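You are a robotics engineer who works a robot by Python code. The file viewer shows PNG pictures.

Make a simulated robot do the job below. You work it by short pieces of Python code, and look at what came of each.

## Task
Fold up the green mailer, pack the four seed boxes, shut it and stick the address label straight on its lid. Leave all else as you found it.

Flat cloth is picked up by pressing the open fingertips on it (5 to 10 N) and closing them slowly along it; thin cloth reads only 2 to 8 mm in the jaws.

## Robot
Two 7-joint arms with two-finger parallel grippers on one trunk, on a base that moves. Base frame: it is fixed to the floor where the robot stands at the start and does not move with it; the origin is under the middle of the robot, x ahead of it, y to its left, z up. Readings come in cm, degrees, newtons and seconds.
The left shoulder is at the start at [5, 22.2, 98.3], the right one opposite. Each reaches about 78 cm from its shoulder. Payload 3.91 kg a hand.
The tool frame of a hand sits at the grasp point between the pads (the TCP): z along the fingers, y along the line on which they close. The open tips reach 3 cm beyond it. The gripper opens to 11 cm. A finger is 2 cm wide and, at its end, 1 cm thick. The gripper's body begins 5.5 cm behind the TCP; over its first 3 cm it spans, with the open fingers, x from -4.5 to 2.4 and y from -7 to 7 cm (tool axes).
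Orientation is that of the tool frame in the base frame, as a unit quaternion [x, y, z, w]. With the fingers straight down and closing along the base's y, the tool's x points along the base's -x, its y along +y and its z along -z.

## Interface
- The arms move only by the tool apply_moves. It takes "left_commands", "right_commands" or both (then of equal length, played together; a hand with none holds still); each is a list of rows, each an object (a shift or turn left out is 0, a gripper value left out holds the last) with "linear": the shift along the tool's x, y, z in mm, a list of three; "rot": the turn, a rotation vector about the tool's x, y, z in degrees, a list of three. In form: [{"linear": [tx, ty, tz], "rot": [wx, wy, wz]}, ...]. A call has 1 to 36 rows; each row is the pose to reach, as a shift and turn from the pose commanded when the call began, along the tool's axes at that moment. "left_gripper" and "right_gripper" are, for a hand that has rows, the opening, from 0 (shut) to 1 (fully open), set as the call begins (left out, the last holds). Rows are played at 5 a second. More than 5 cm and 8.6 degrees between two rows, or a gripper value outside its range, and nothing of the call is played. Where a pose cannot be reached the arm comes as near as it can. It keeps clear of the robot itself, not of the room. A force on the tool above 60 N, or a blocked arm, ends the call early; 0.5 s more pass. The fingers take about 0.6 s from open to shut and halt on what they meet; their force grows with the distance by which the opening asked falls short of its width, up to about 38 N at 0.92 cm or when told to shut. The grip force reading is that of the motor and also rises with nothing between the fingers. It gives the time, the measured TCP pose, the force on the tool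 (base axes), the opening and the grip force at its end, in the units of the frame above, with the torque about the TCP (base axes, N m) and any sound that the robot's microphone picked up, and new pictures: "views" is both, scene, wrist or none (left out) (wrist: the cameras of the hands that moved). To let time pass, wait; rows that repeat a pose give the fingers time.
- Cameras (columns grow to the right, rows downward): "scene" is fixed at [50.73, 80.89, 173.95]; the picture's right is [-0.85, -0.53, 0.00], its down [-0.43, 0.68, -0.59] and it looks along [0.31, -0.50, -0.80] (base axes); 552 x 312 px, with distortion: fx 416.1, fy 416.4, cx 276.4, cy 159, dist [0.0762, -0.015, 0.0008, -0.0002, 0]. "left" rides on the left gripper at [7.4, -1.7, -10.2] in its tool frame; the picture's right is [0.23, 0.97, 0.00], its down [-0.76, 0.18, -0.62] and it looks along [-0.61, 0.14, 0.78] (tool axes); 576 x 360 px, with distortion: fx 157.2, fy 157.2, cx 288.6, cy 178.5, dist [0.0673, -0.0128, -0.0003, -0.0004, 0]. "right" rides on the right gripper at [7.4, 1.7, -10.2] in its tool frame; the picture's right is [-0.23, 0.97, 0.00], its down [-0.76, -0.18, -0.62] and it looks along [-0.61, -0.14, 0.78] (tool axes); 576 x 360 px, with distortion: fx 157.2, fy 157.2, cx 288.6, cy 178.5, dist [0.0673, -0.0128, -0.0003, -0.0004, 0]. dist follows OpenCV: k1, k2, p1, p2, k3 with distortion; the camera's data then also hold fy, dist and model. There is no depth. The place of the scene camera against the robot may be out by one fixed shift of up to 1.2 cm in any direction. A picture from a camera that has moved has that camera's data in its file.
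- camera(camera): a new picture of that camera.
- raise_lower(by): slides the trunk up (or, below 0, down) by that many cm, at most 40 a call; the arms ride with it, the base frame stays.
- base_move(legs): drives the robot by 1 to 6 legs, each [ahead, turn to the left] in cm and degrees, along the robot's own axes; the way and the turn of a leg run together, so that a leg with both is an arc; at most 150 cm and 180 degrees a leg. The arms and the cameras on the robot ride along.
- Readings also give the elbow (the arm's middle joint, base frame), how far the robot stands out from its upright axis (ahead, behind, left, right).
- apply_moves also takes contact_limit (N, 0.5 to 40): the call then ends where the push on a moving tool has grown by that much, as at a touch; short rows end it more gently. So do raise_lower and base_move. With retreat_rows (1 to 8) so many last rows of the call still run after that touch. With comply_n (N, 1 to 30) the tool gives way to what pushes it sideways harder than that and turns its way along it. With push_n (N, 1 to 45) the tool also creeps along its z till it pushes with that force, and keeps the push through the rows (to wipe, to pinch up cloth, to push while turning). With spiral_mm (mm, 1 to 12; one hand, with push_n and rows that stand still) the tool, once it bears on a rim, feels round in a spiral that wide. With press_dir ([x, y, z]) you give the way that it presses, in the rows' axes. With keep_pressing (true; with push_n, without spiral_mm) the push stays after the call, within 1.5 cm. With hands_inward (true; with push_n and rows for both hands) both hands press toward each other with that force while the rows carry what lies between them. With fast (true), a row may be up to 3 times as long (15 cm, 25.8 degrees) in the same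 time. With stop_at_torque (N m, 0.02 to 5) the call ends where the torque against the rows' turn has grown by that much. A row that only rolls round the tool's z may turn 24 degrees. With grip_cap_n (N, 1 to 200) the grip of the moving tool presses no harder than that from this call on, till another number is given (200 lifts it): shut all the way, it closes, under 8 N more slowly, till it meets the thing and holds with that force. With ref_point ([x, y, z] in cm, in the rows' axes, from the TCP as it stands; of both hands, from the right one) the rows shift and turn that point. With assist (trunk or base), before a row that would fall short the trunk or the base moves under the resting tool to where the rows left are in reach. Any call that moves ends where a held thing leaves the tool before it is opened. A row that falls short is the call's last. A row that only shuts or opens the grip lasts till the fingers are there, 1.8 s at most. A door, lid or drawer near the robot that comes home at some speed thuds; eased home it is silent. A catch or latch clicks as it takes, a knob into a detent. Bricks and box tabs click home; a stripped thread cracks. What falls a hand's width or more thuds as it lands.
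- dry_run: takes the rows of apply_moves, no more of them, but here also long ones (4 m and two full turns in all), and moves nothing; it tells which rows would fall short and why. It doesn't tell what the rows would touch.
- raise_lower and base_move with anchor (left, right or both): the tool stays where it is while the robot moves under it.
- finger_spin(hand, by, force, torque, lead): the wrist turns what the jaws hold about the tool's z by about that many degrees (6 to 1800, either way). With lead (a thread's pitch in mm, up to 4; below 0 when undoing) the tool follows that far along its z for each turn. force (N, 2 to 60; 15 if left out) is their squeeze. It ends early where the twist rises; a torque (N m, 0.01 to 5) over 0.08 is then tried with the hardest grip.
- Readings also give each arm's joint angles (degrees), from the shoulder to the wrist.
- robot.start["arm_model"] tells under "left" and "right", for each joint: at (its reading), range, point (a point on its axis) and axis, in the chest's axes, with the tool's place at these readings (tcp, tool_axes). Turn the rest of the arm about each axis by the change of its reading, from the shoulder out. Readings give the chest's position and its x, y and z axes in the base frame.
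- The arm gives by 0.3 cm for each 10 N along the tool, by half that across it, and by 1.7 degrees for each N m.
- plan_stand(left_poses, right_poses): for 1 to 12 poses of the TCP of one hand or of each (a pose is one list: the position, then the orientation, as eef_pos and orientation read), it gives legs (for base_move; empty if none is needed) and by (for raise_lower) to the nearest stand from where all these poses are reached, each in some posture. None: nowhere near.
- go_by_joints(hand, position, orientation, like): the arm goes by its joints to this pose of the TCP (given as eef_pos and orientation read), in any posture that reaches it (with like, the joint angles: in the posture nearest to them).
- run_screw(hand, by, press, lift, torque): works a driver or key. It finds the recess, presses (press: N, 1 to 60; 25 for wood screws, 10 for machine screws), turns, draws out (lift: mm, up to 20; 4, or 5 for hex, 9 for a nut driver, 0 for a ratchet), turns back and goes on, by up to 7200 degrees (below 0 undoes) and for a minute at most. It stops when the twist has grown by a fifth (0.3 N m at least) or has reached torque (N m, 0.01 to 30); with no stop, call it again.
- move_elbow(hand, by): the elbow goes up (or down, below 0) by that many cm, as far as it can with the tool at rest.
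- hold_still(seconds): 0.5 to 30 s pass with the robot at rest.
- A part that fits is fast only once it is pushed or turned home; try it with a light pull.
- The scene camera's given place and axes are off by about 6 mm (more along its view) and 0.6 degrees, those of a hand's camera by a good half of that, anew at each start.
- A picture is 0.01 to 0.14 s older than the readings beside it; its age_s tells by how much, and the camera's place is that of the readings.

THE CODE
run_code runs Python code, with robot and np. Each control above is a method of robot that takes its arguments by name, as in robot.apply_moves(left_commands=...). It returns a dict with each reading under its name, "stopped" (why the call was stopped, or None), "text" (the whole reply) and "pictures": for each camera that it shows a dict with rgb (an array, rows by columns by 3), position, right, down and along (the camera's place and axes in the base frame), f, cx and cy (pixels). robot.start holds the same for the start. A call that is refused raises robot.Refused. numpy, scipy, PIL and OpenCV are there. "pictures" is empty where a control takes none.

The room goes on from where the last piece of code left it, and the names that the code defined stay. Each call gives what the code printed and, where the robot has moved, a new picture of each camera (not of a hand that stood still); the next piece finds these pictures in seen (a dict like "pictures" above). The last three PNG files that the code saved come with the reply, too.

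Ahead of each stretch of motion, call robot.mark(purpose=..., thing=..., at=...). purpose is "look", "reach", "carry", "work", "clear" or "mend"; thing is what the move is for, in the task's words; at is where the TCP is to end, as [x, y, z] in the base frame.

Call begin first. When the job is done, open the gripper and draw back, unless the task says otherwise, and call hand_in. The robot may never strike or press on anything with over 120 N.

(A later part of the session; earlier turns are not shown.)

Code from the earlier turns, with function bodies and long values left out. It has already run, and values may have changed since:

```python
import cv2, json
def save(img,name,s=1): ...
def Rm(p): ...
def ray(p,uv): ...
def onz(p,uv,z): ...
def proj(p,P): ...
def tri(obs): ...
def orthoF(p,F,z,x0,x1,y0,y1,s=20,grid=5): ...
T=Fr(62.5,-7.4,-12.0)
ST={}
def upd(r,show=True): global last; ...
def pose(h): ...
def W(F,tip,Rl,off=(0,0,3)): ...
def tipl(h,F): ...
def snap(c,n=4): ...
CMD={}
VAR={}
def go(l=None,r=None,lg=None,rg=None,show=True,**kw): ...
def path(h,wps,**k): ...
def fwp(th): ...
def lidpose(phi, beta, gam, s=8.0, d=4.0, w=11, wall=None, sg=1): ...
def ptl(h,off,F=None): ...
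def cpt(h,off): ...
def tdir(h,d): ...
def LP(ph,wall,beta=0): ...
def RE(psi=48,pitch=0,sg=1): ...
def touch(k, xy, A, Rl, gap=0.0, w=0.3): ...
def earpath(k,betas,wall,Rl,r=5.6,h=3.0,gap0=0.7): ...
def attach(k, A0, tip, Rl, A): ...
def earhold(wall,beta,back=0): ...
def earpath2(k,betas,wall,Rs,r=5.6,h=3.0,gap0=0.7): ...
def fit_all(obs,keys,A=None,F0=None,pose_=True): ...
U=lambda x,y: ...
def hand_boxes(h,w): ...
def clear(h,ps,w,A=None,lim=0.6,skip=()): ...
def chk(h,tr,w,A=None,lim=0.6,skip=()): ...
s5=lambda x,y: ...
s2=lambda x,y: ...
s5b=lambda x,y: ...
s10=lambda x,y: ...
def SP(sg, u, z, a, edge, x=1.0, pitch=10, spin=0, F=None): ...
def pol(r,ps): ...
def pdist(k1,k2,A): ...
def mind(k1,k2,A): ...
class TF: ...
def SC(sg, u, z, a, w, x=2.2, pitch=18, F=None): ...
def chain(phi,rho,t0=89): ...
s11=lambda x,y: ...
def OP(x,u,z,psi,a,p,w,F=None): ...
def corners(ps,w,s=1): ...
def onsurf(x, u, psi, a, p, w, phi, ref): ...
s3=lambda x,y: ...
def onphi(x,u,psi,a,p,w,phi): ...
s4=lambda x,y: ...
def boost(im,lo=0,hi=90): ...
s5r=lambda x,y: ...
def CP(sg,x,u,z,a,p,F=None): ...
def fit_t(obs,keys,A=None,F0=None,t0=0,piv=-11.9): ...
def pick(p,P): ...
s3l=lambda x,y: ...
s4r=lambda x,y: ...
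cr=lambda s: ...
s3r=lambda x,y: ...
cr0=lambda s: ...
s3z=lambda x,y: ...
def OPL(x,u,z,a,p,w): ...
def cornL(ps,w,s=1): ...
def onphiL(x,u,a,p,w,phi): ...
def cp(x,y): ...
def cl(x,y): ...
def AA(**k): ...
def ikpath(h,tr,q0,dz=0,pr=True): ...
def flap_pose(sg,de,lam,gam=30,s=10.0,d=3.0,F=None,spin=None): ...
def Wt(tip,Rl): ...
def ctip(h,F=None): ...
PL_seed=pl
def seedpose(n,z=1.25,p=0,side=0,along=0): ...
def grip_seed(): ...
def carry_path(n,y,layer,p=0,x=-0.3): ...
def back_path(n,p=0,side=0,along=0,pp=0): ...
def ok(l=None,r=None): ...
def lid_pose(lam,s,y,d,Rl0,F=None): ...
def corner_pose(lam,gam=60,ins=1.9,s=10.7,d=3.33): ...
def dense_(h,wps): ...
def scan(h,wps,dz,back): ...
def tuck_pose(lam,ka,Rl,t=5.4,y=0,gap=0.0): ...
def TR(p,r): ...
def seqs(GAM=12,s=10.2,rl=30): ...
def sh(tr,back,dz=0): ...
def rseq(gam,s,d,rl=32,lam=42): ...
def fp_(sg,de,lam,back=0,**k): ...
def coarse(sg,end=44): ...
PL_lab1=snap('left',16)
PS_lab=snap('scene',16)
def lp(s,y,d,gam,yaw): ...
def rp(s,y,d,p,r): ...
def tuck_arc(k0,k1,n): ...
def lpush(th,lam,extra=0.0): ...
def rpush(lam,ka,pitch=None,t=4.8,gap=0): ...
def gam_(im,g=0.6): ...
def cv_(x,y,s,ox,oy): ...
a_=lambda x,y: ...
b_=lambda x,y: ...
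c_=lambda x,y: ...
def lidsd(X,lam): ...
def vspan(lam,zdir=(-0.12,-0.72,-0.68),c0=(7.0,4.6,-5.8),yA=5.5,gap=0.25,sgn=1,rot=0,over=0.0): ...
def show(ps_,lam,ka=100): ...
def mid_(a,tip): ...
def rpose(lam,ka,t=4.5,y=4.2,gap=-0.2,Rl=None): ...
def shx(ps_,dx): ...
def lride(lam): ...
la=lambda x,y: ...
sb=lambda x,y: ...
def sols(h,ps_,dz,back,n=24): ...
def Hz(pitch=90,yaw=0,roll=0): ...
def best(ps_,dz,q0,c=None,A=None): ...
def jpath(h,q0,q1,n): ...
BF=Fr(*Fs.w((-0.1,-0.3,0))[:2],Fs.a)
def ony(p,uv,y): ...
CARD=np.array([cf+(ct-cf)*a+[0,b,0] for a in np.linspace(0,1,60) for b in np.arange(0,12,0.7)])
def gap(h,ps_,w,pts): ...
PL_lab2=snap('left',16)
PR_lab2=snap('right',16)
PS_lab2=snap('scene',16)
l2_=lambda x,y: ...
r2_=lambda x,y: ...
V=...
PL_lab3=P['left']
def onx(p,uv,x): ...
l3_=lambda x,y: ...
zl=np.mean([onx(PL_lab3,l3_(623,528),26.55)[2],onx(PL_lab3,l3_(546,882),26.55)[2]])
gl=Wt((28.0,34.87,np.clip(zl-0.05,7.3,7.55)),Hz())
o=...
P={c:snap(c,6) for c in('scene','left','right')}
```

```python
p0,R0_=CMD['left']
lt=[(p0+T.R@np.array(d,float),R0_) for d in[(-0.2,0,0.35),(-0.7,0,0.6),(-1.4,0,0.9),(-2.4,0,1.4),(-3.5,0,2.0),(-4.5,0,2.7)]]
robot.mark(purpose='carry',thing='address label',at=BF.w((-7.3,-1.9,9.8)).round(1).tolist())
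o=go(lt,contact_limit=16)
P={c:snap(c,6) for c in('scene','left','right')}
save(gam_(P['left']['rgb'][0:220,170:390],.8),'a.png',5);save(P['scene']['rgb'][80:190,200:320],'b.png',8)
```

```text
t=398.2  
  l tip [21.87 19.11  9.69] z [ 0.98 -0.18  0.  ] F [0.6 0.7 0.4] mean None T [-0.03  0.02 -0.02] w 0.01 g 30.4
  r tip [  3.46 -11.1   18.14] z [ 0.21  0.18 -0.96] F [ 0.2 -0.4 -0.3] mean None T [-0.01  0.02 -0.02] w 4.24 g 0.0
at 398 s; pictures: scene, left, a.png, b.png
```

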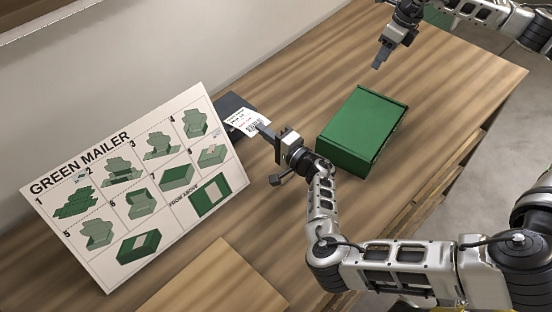

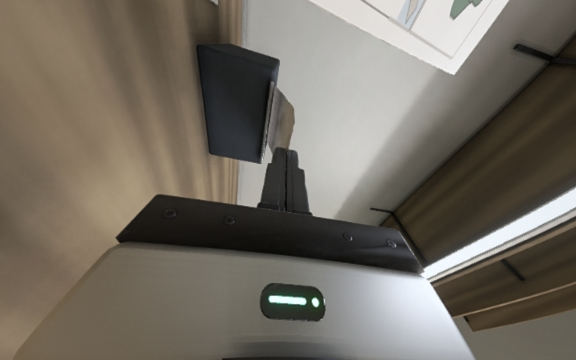

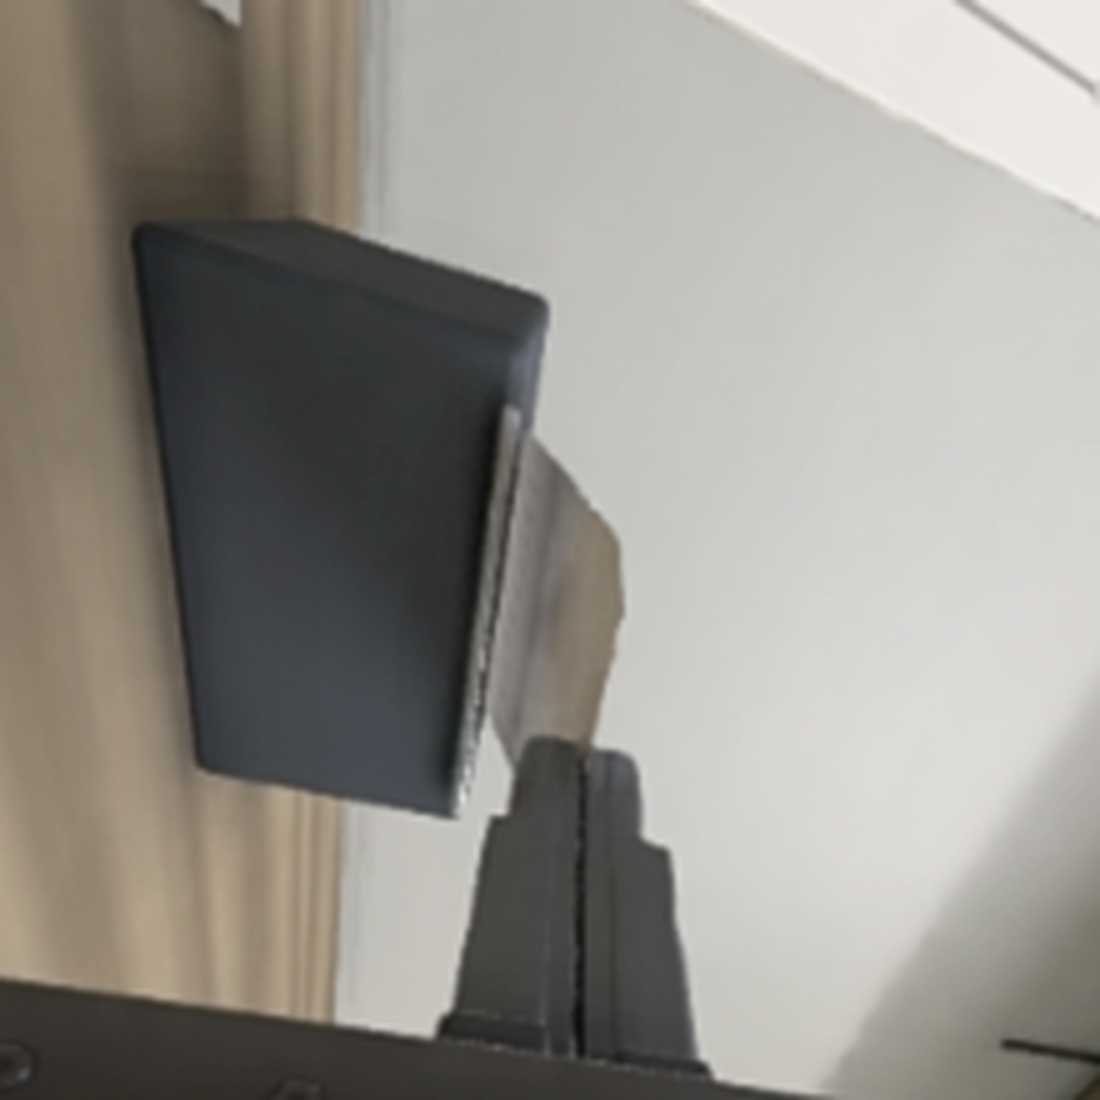

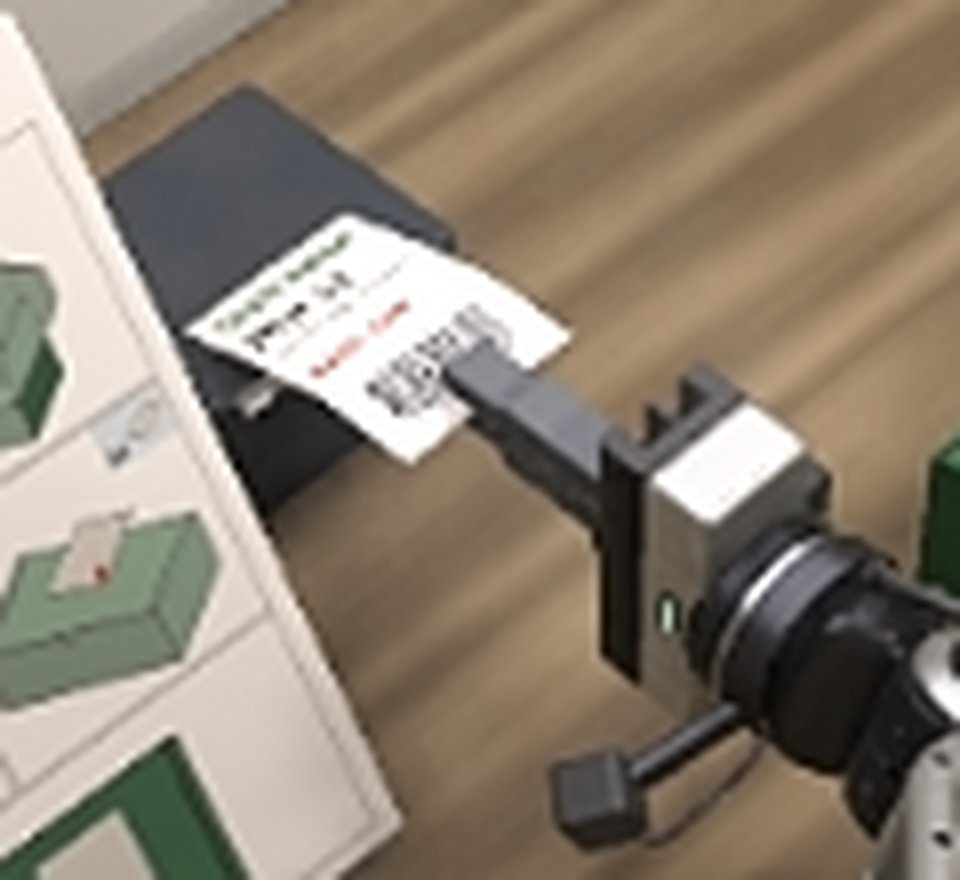

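```python
lt=path('left',[Wt((21,34.6,13),Hz()),Wt((13,33,16.5),Hz(90,3))],v=2.6)
print([gap('left',q,0,CARD) for q in lt[::2]])
o=go(lt)
P={c:snap(c,8) for c in('scene','left','right')}
save(gam_(P['left']['rgb'][0:220,170:390],.8),'a.png',5);save(P['scene']['rgb'][80:190,240:360],'b.png',8);save(P['right']['rgb'][0:200,0:320],'c.png',4)
```

```text
[(9.0, 'tip'), (10.4, 'tip'), (13.7, 'tip')]
t=399.9  
  l tip [11.29 19.16 16.48] z [ 0.99 -0.12  0.  ] F [-0.5 -0.8  0. ] mean None T [-0.01 -0.03 -0.02] w 0.01 g 30.4
  r tip [  3.46 -11.09  18.13] z [ 0.21  0.18 -0.96] F [ 0.5 -0.5  0.5] mean None T [ 0.02 -0.02 -0.05] w 4.24 g 0.1
at 400 s; pictures: scene, left, a.png, b.png, c.png
```

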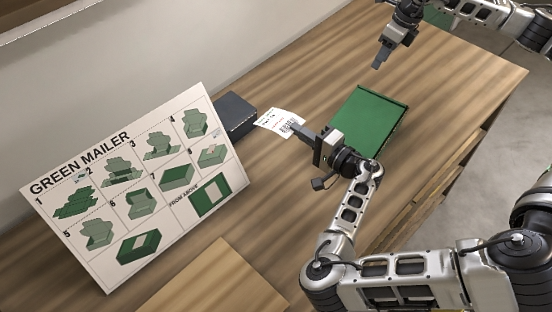

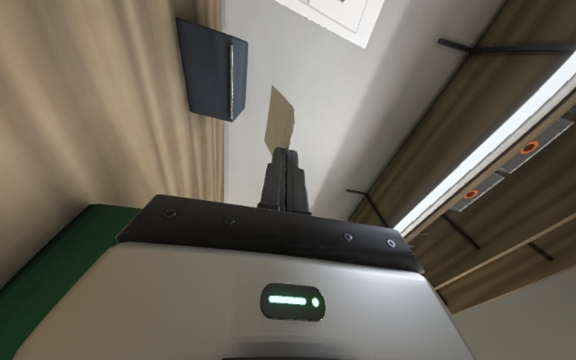

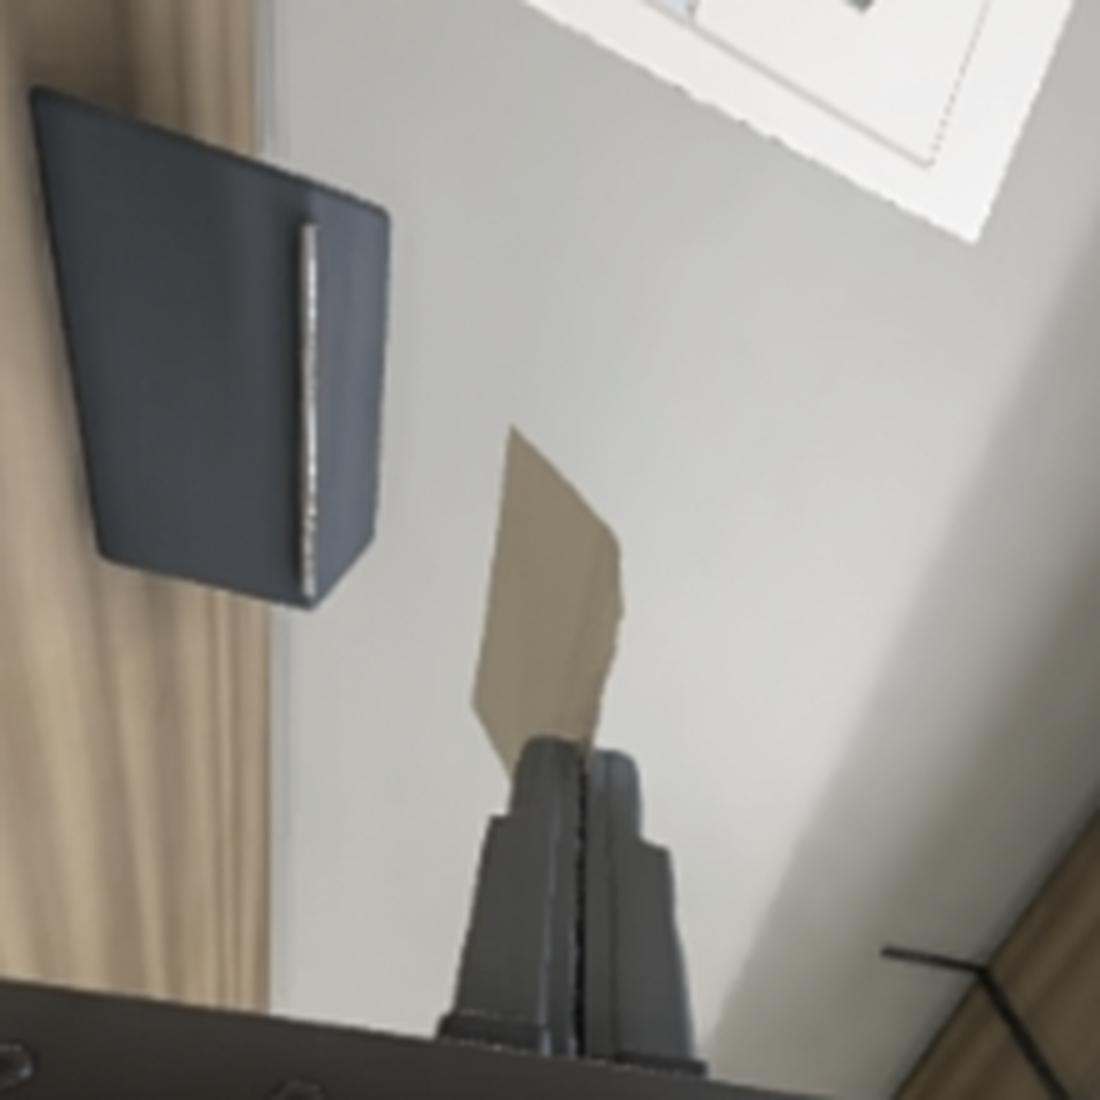

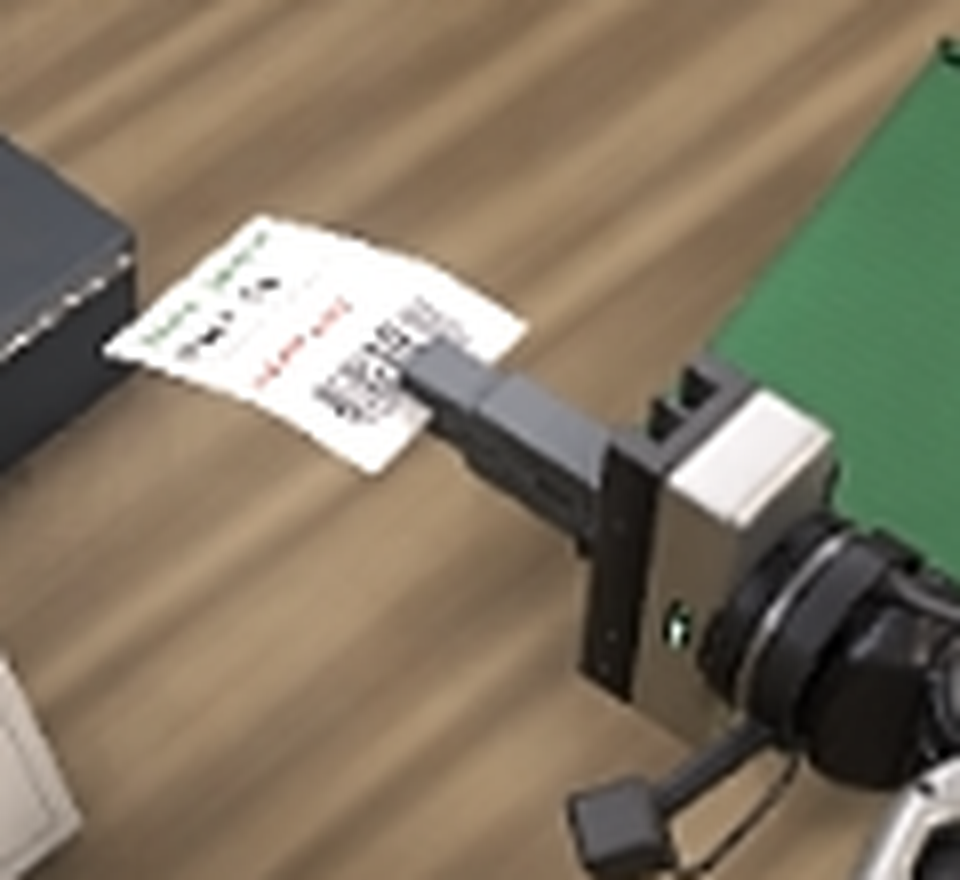

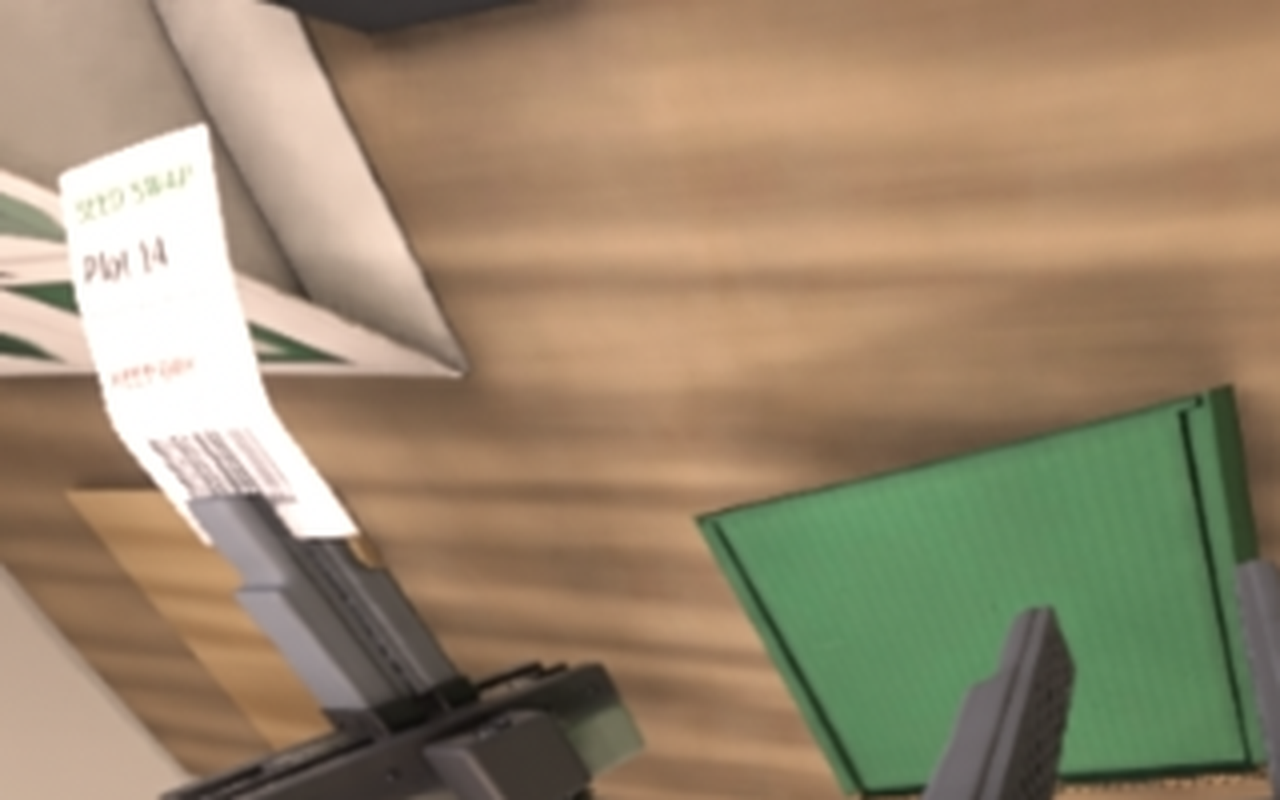

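```python
PLc,PRc,PSc=P['left'],P['right'],P['scene']
s4_=lambda x,y:cv_(x,y,8,240,80);r4_=lambda x,y:cv_(x,y,4,0,0)
V={'far left':[(PLc,l3_(512,423)),(PSc,s4_(101,351)),(PRc,r4_(59,176))],
'far right':[(PLc,l3_(471,703)),(PSc,s4_(260,213)),(PRc,r4_(206,123))],
'near left':[(PLc,l3_(625,612)),(PSc,s4_(374,477)),(PRc,r4_(211,548))],
'near right':[(PSc,s4_(531,325)),(PRc,r4_(360,535))],
'bend left':[(PLc,l3_(619,540)),(PSc,s4_(254,402)),(PRc,r4_(108,416))],
'bend right':[(PSc,s4_(414,255)),(PRc,r4_(270,402))]}
p,Rr=pose('left');LH={}
for k,v in V.items():
    X,e=tri(v);LH[k]=Rr.T@(X-p);print(k,T.l(X).round(2),np.round(e,2),'in hand',LH[k].round(2))
yaw=lambda a,b:np.degrees(np.arctan2(*(LH[b]-LH[a])[[0,2]]))
print('yaw in hand',yaw('near left','far left'),yaw('near right','far right'),'edges',90-yaw('far right','far left'),90-yaw('near right','near left'))
c9=lambda x,y:cv_(x,y,9,312,78)
obs=[(PS_lab2,'Or',(7.8,-19.5),c9(414,64)),(PS_lab2,'Or',(-7.8,-19.5),c9(859,252)),(PS_lab2,'Ol',(-7.8,11.75),c9(472,913)),(PS_lab2,'Ol',(-7.8,19.5),c9(514,761)),
 (PS_lab2,'L',np.array([(15.3,-10.77),(15.3,10.77)]),c9(240,293)),(PS_lab2,'L',np.array([(15.3,-10.77),(15.3,10.77)]),c9(100,477)),
 (PRc,'Ol',(7.8,19.5),r4_(698,519)),(PRc,'Or',(7.8,-19.5),r4_(1211,390)),(PRc,'Or',(7.8,-11.75),r4_(1232,386))]
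Fn,An=fit_all(obs,[])
print(Fn.a-T.a,T.l(Fn.o))
save(orthoF(PS_lab2,Fn,7.9,-10,10,-14,14,s=36,grid=5),'a.png');save(orthoF(PRc,Fn,7.9,-10,10,-14,14,s=36,grid=5),'b.png')
```

```text
far left [22.53 37.58 13.83] [0.05 0.18 0.17] in hand [ 4.03 -2.65 12.66]
far right [23.06 29.88 13.84] [0.13 0.22 0.17] in hand [-3.68 -2.67 12.75]
near left [11.45 36.8  16.4 ] [0.06 0.14 0.17] in hand [ 3.87 -0.06  1.57]
near right [12.07 29.02 16.49] [0.13 0.13] in hand [-3.93  0.    1.74]
bend left [15.88 37.06 16.43] [0.12 0.34 0.29] in hand [ 3.88 -0.04  6.  ]
bend right [16.27 29.44 16.51] [0.46 0.46] in hand [-3.75  0.01  5.95]
yaw in hand 0.821343461164596 1.2629239765288427 edges -0.6523035945493945 -1.251704811188219
pose [ 0.08 -0.01 -0.07] {} res [ 0.  -0.3  0.7  0.3  0.8  0.2  1.4  0.2 -0.1 -0.1 -0.5 -0.4 -0.4 -1.2 -0.9  0.4  0.6 -0.4]
10.345965804879029 [ 5.55 12.13  0.  ]
at 400 s; pictures: a.png, b.png
```

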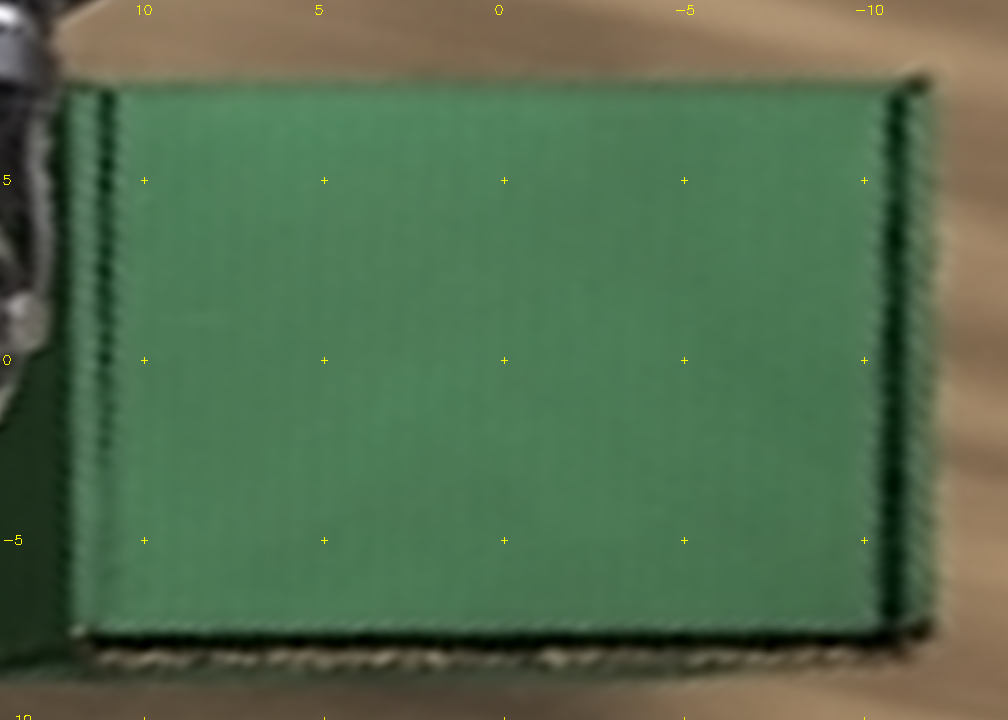

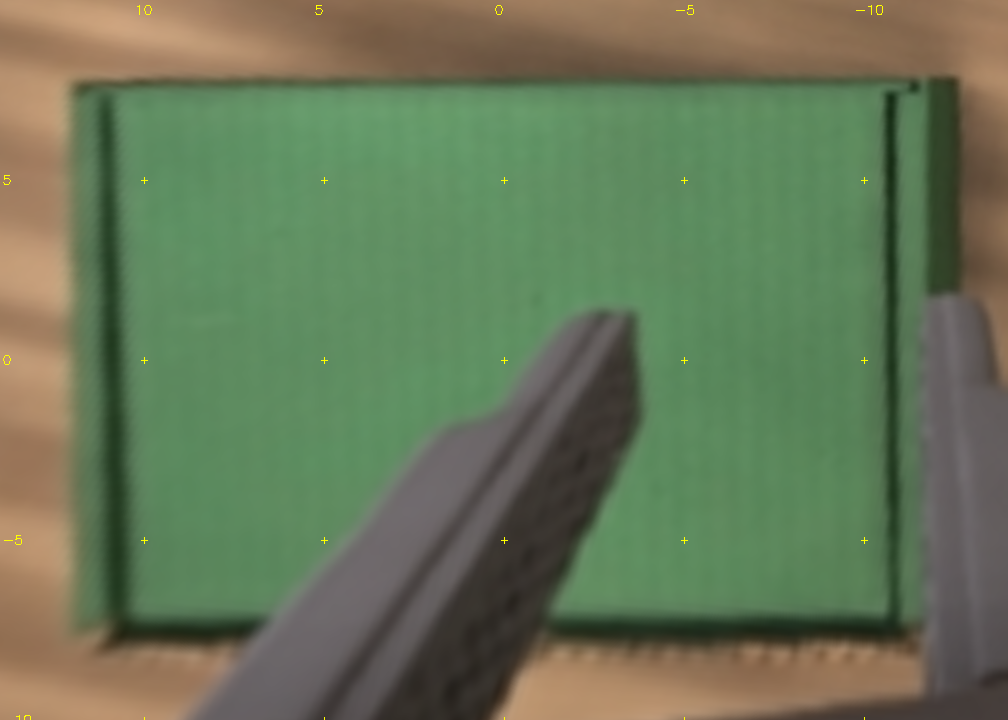

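```python
BF=Fn
YL=-1.9;LY=-0.9
def lab(x,z,p=90): return W(BF,(x,YL+0.03,z),Hz(p,LY))
def rdab(x,z,p=8): return W(BF,(x,YL,z),TR(p,0))
lt=path('left',[W(BF,(1.5,10,15.2),Hz(90,-4)),W(BF,(-2.8,0.5,13.4),Hz(90,-1.3)),lab(-3.7,12.0)],v=2.8)
rt=[CMD['right']]*3+path('right',[W(BF,(4.0,-6,17),TR(10,5)),rdab(4.2,14.0)],n=len(lt)-3)
rest_l=[lab(-3.7,10.6),lab(-4.2,9.3,84),lab(-4.2,9.3,84),lab(-8.8,9.4,84),lab(-8.8,9.4,84)];rest_r=[rdab(4.2,13),rdab(4.2,10),rdab(4.6,7.7),rdab(4.6,7.7),rdab(-4.9,7.5)]
chk('left',lt+rest_l,0,lim=0.6)
print(len(lt))
if ok(lt+rest_l,rt+rest_r):
    robot.mark(purpose='carry',thing='address label',at=lab(-4.2,9.3,84)[0].round(1).tolist())
    o=go(lt,rt)
    P={c:snap(c,8) for c in('scene','left','right')}
    save(gam_(P['left']['rgb'][0:220,170:390],.8),'a.png',5);save(P['scene']['rgb'][78:185,312:415],'b.png',9);save(P['right']['rgb'],'c.png',2)
```

```text
row 13 [-4.2 -1.9  9.3] ['F/fin 0.2', 'L/fin 0.4', 'K/fin 0.6']
 row 14 [-4.2 -1.9  9.3] ['F/fin 0.2', 'L/fin 0.4', 'K/fin 0.6']
12
t=403.3  
  l tip [-3.61 -1.89 11.78] z [ 1.   -0.02  0.  ] F [0.3 0.1 1. ] mean None T [ 0.02 -0.01 -0.03] w 0.01 g 30.6
  r tip [ 4.16 -1.82 13.96] z [ 0.14 -0.01 -0.99] F [ 0.2 -0.8 -0.1] mean None T [ 0.01 -0.01  0.  ] w 4.24 g 0.1
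at 403 s; pictures: scene, right, left, a.png, b.png, c.png
```

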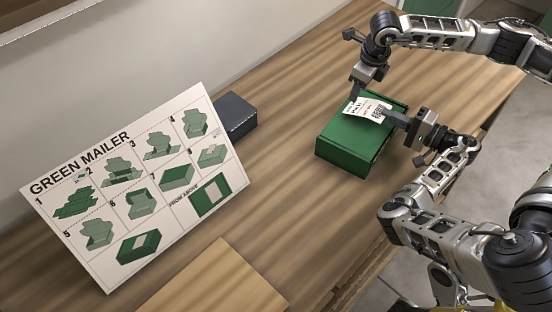

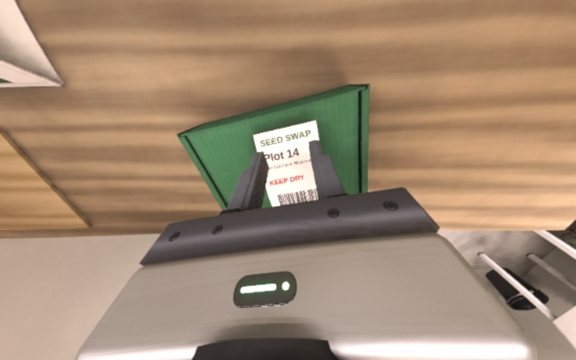

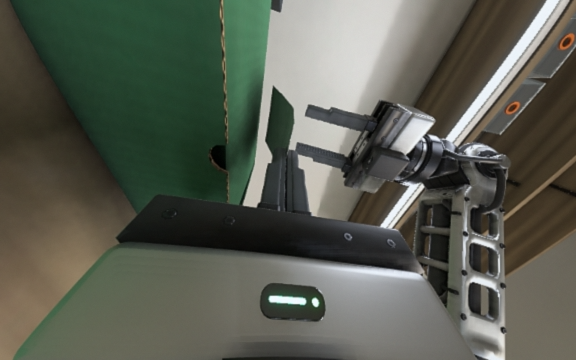

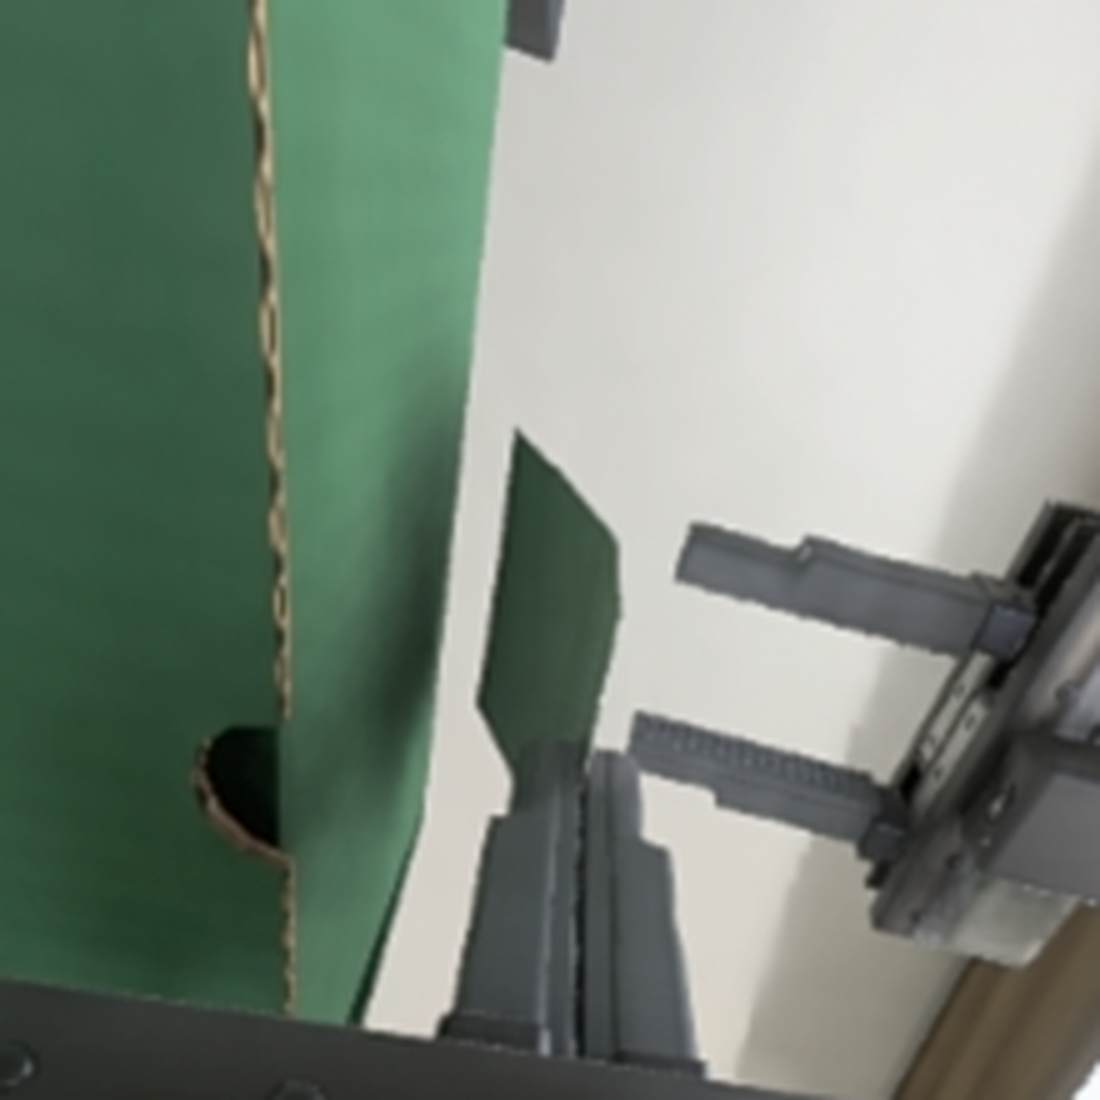

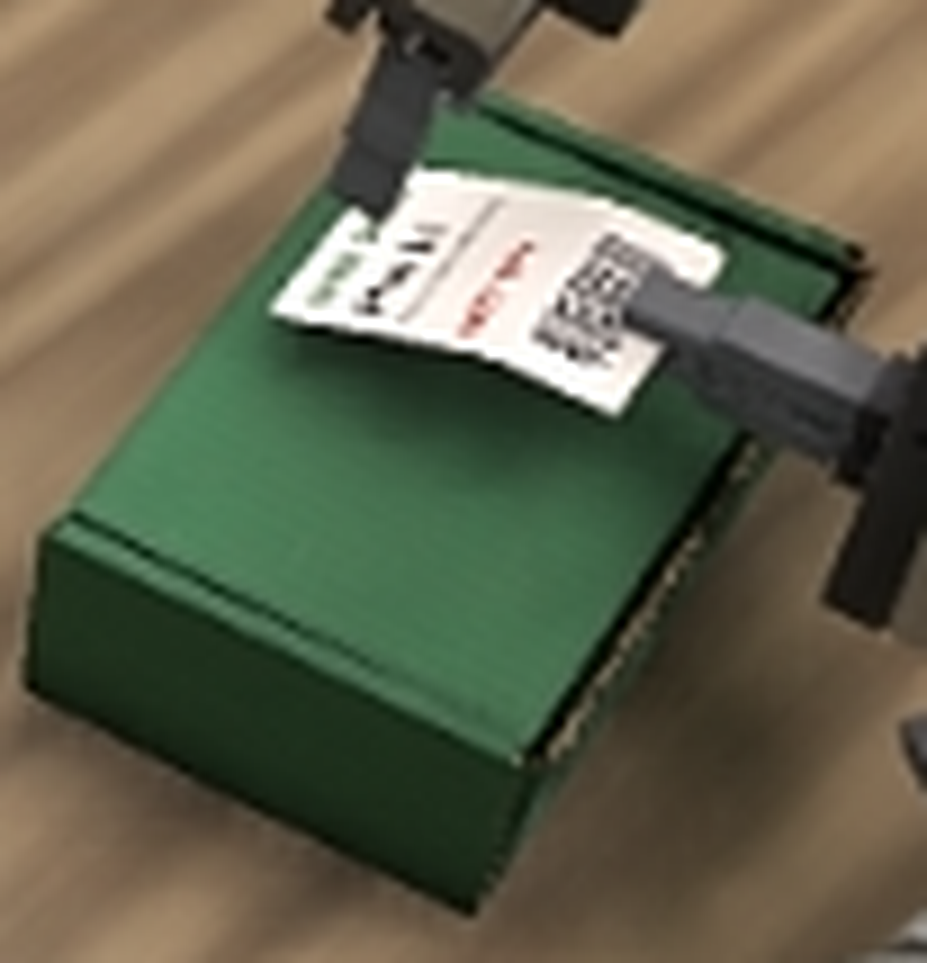

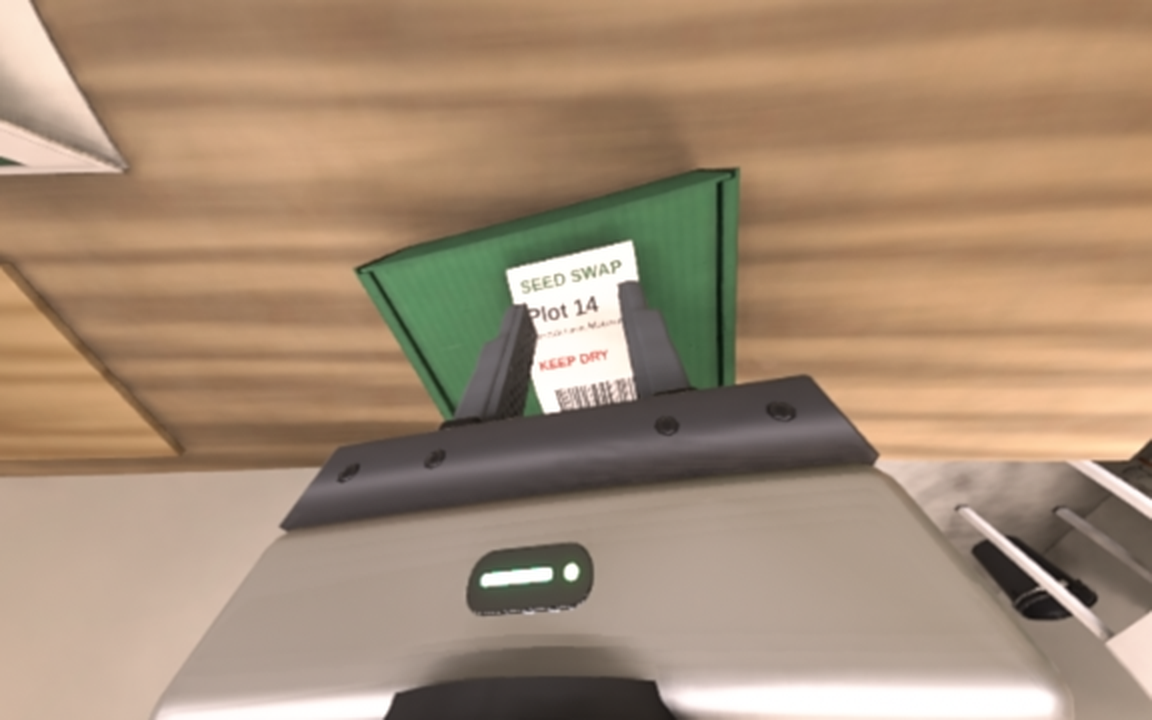

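```python
PLc,PRc,PSc=P['left'],P['right'],P['scene']
r2x=lambda x,y:cv_(x,y,2,0,0)
V={'far left':[(PLc,l3_(517,426)),(PSc,c9(268,313)),(PRc,r2x(506,269))],'far right':[(PLc,l3_(477,706)),(PRc,r2x(634,240))],'near left':[(PLc,l3_(623,610)),(PSc,c9(620,417))]}
for k,v in V.items():
    X,e=tri(v);print(k,BF.l(X).round(2),np.round(e,2))
im=orthoF(PRc,BF,9.2,-2,11,-13,13,s=40,grid=0)
g=im.astype(float).min(2)
# far edge of the label, sub-pixel, in the rectified view
cols=np.arange(int((13-1.2)*40),int((13+5.0)*40),4);rows_=[]
for c in cols:
    v=g[:,c];i=np.argmax((v>150)&(np.arange(len(v))>170));rows_.append(i-1+(150-v[i-1])/(v[i]-v[i-1]))
k_,b_0=np.polyfit(13-cols/40,11-np.array(rows_)/40,1);print('far edge x at centre',b_0+k_*YL,'yaw',-np.degrees(k_))
save(im,'a.png');save(orthoF(PRc,BF,7.9,-2,11,-13,13,s=40,grid=5),'b.png')
cc=lambda x,y:cv_(x,y,8,90,120)
und=lambda u:(lambda d:d[:2]/d[2])(Rm(PL_seed)@ray(PL_seed,u))
src_=np.array([und(cc(*u)) for u in[(381,72),(866,381),(676,604),(76,317)]],np.float32)
Hh=cv2.getPerspectiveTransform(src_,np.array([(-7.83,-11.9),(-7.83,11.9),(7.83,11.9),(7.83,-11.9)],np.float32))
Q=cv2.perspectiveTransform(np.array([[und(cc(*u)) for u in[(498,195),(659,293),(492,468),(303,371)]]],np.float32),Hh)[0];print(Q.round(2),Q.mean(0))
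```

```text
far left [5.85 2.05 9.42] [0.09 0.08 0.09]
far right [ 5.7  -5.63  9.34] [0.02 0.02]
near left [-5.21  2.07 11.76] [0. 0.]
far edge x at centre 5.752720786218678 yaw -0.3296609985312046
[[-5.77 -5.72]
 [-5.82  1.73]
 [ 5.85  1.91]
 [ 5.73 -5.68]] [-0.   -1.94]
at 403 s; pictures: a.png, b.png
```

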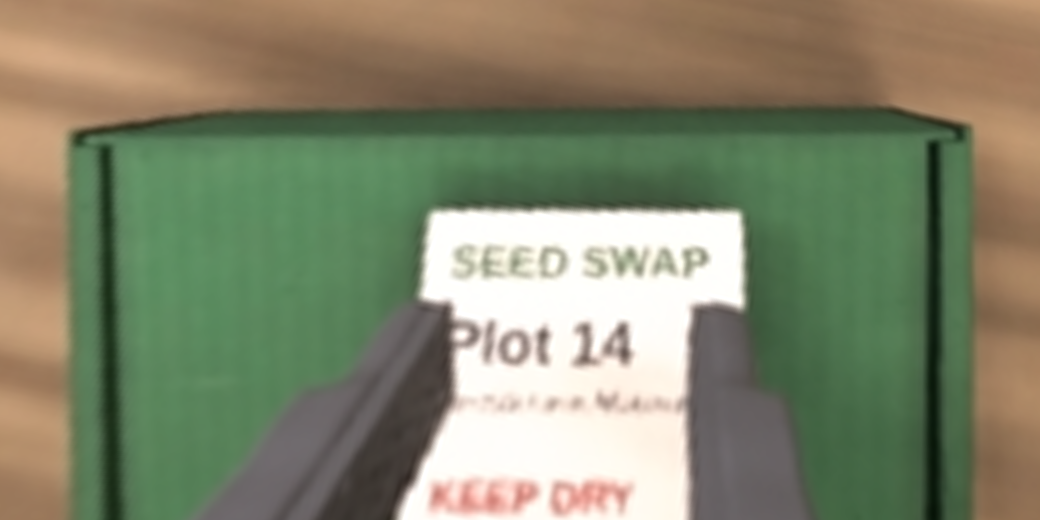

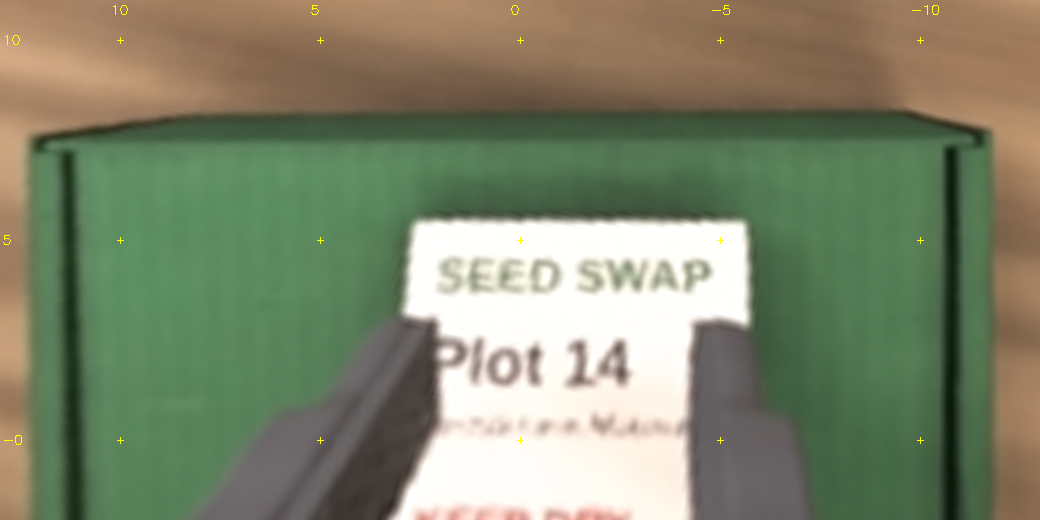

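```python
LY=-0.3;YL=-2.02
lt=[lab(-3.7,11.4),lab(-3.7,10.8),lab(-3.75,10.4,89.3),lab(-3.95,10.0,87.5),lab(-4.15,9.65,85.5),lab(-4.25,9.45,84)]
YL=-1.95
rt=path('right',[rdab(4.3,9.2)],n=6)
robot.mark(purpose='carry',thing='address label',at=lt[-1][0].round(1).tolist())
o=go(lt,rt,contact_limit=4)
P={c:snap(c,8) for c in('scene','left','right')}
save(gam_(P['left']['rgb'][0:220,170:390],.8),'a.png',5);save(P['scene']['rgb'][78:185,312:415],'b.png',9);save(orthoF(P['right'],BF,7.9,-4,11,-13,13,s=40,grid=5),'c.png')
```

```text
t=405.7  
  l tip [-4.21 -1.98  9.53] z [ 0.99 -0.01 -0.1 ] F [ 0.7 -0.5 -0.7] mean None T [-0.03  0.01 -0.02] w 0.01 g 30.4
  r tip [ 4.38 -1.96  9.24] z [ 0.14 -0.   -0.99] F [ 0.4  0.5 -0.2] mean None T [0.01 0.03 0.02] w 4.24 g 0.1
at 406 s; pictures: scene, right, left, a.png, b.png, c.png
```

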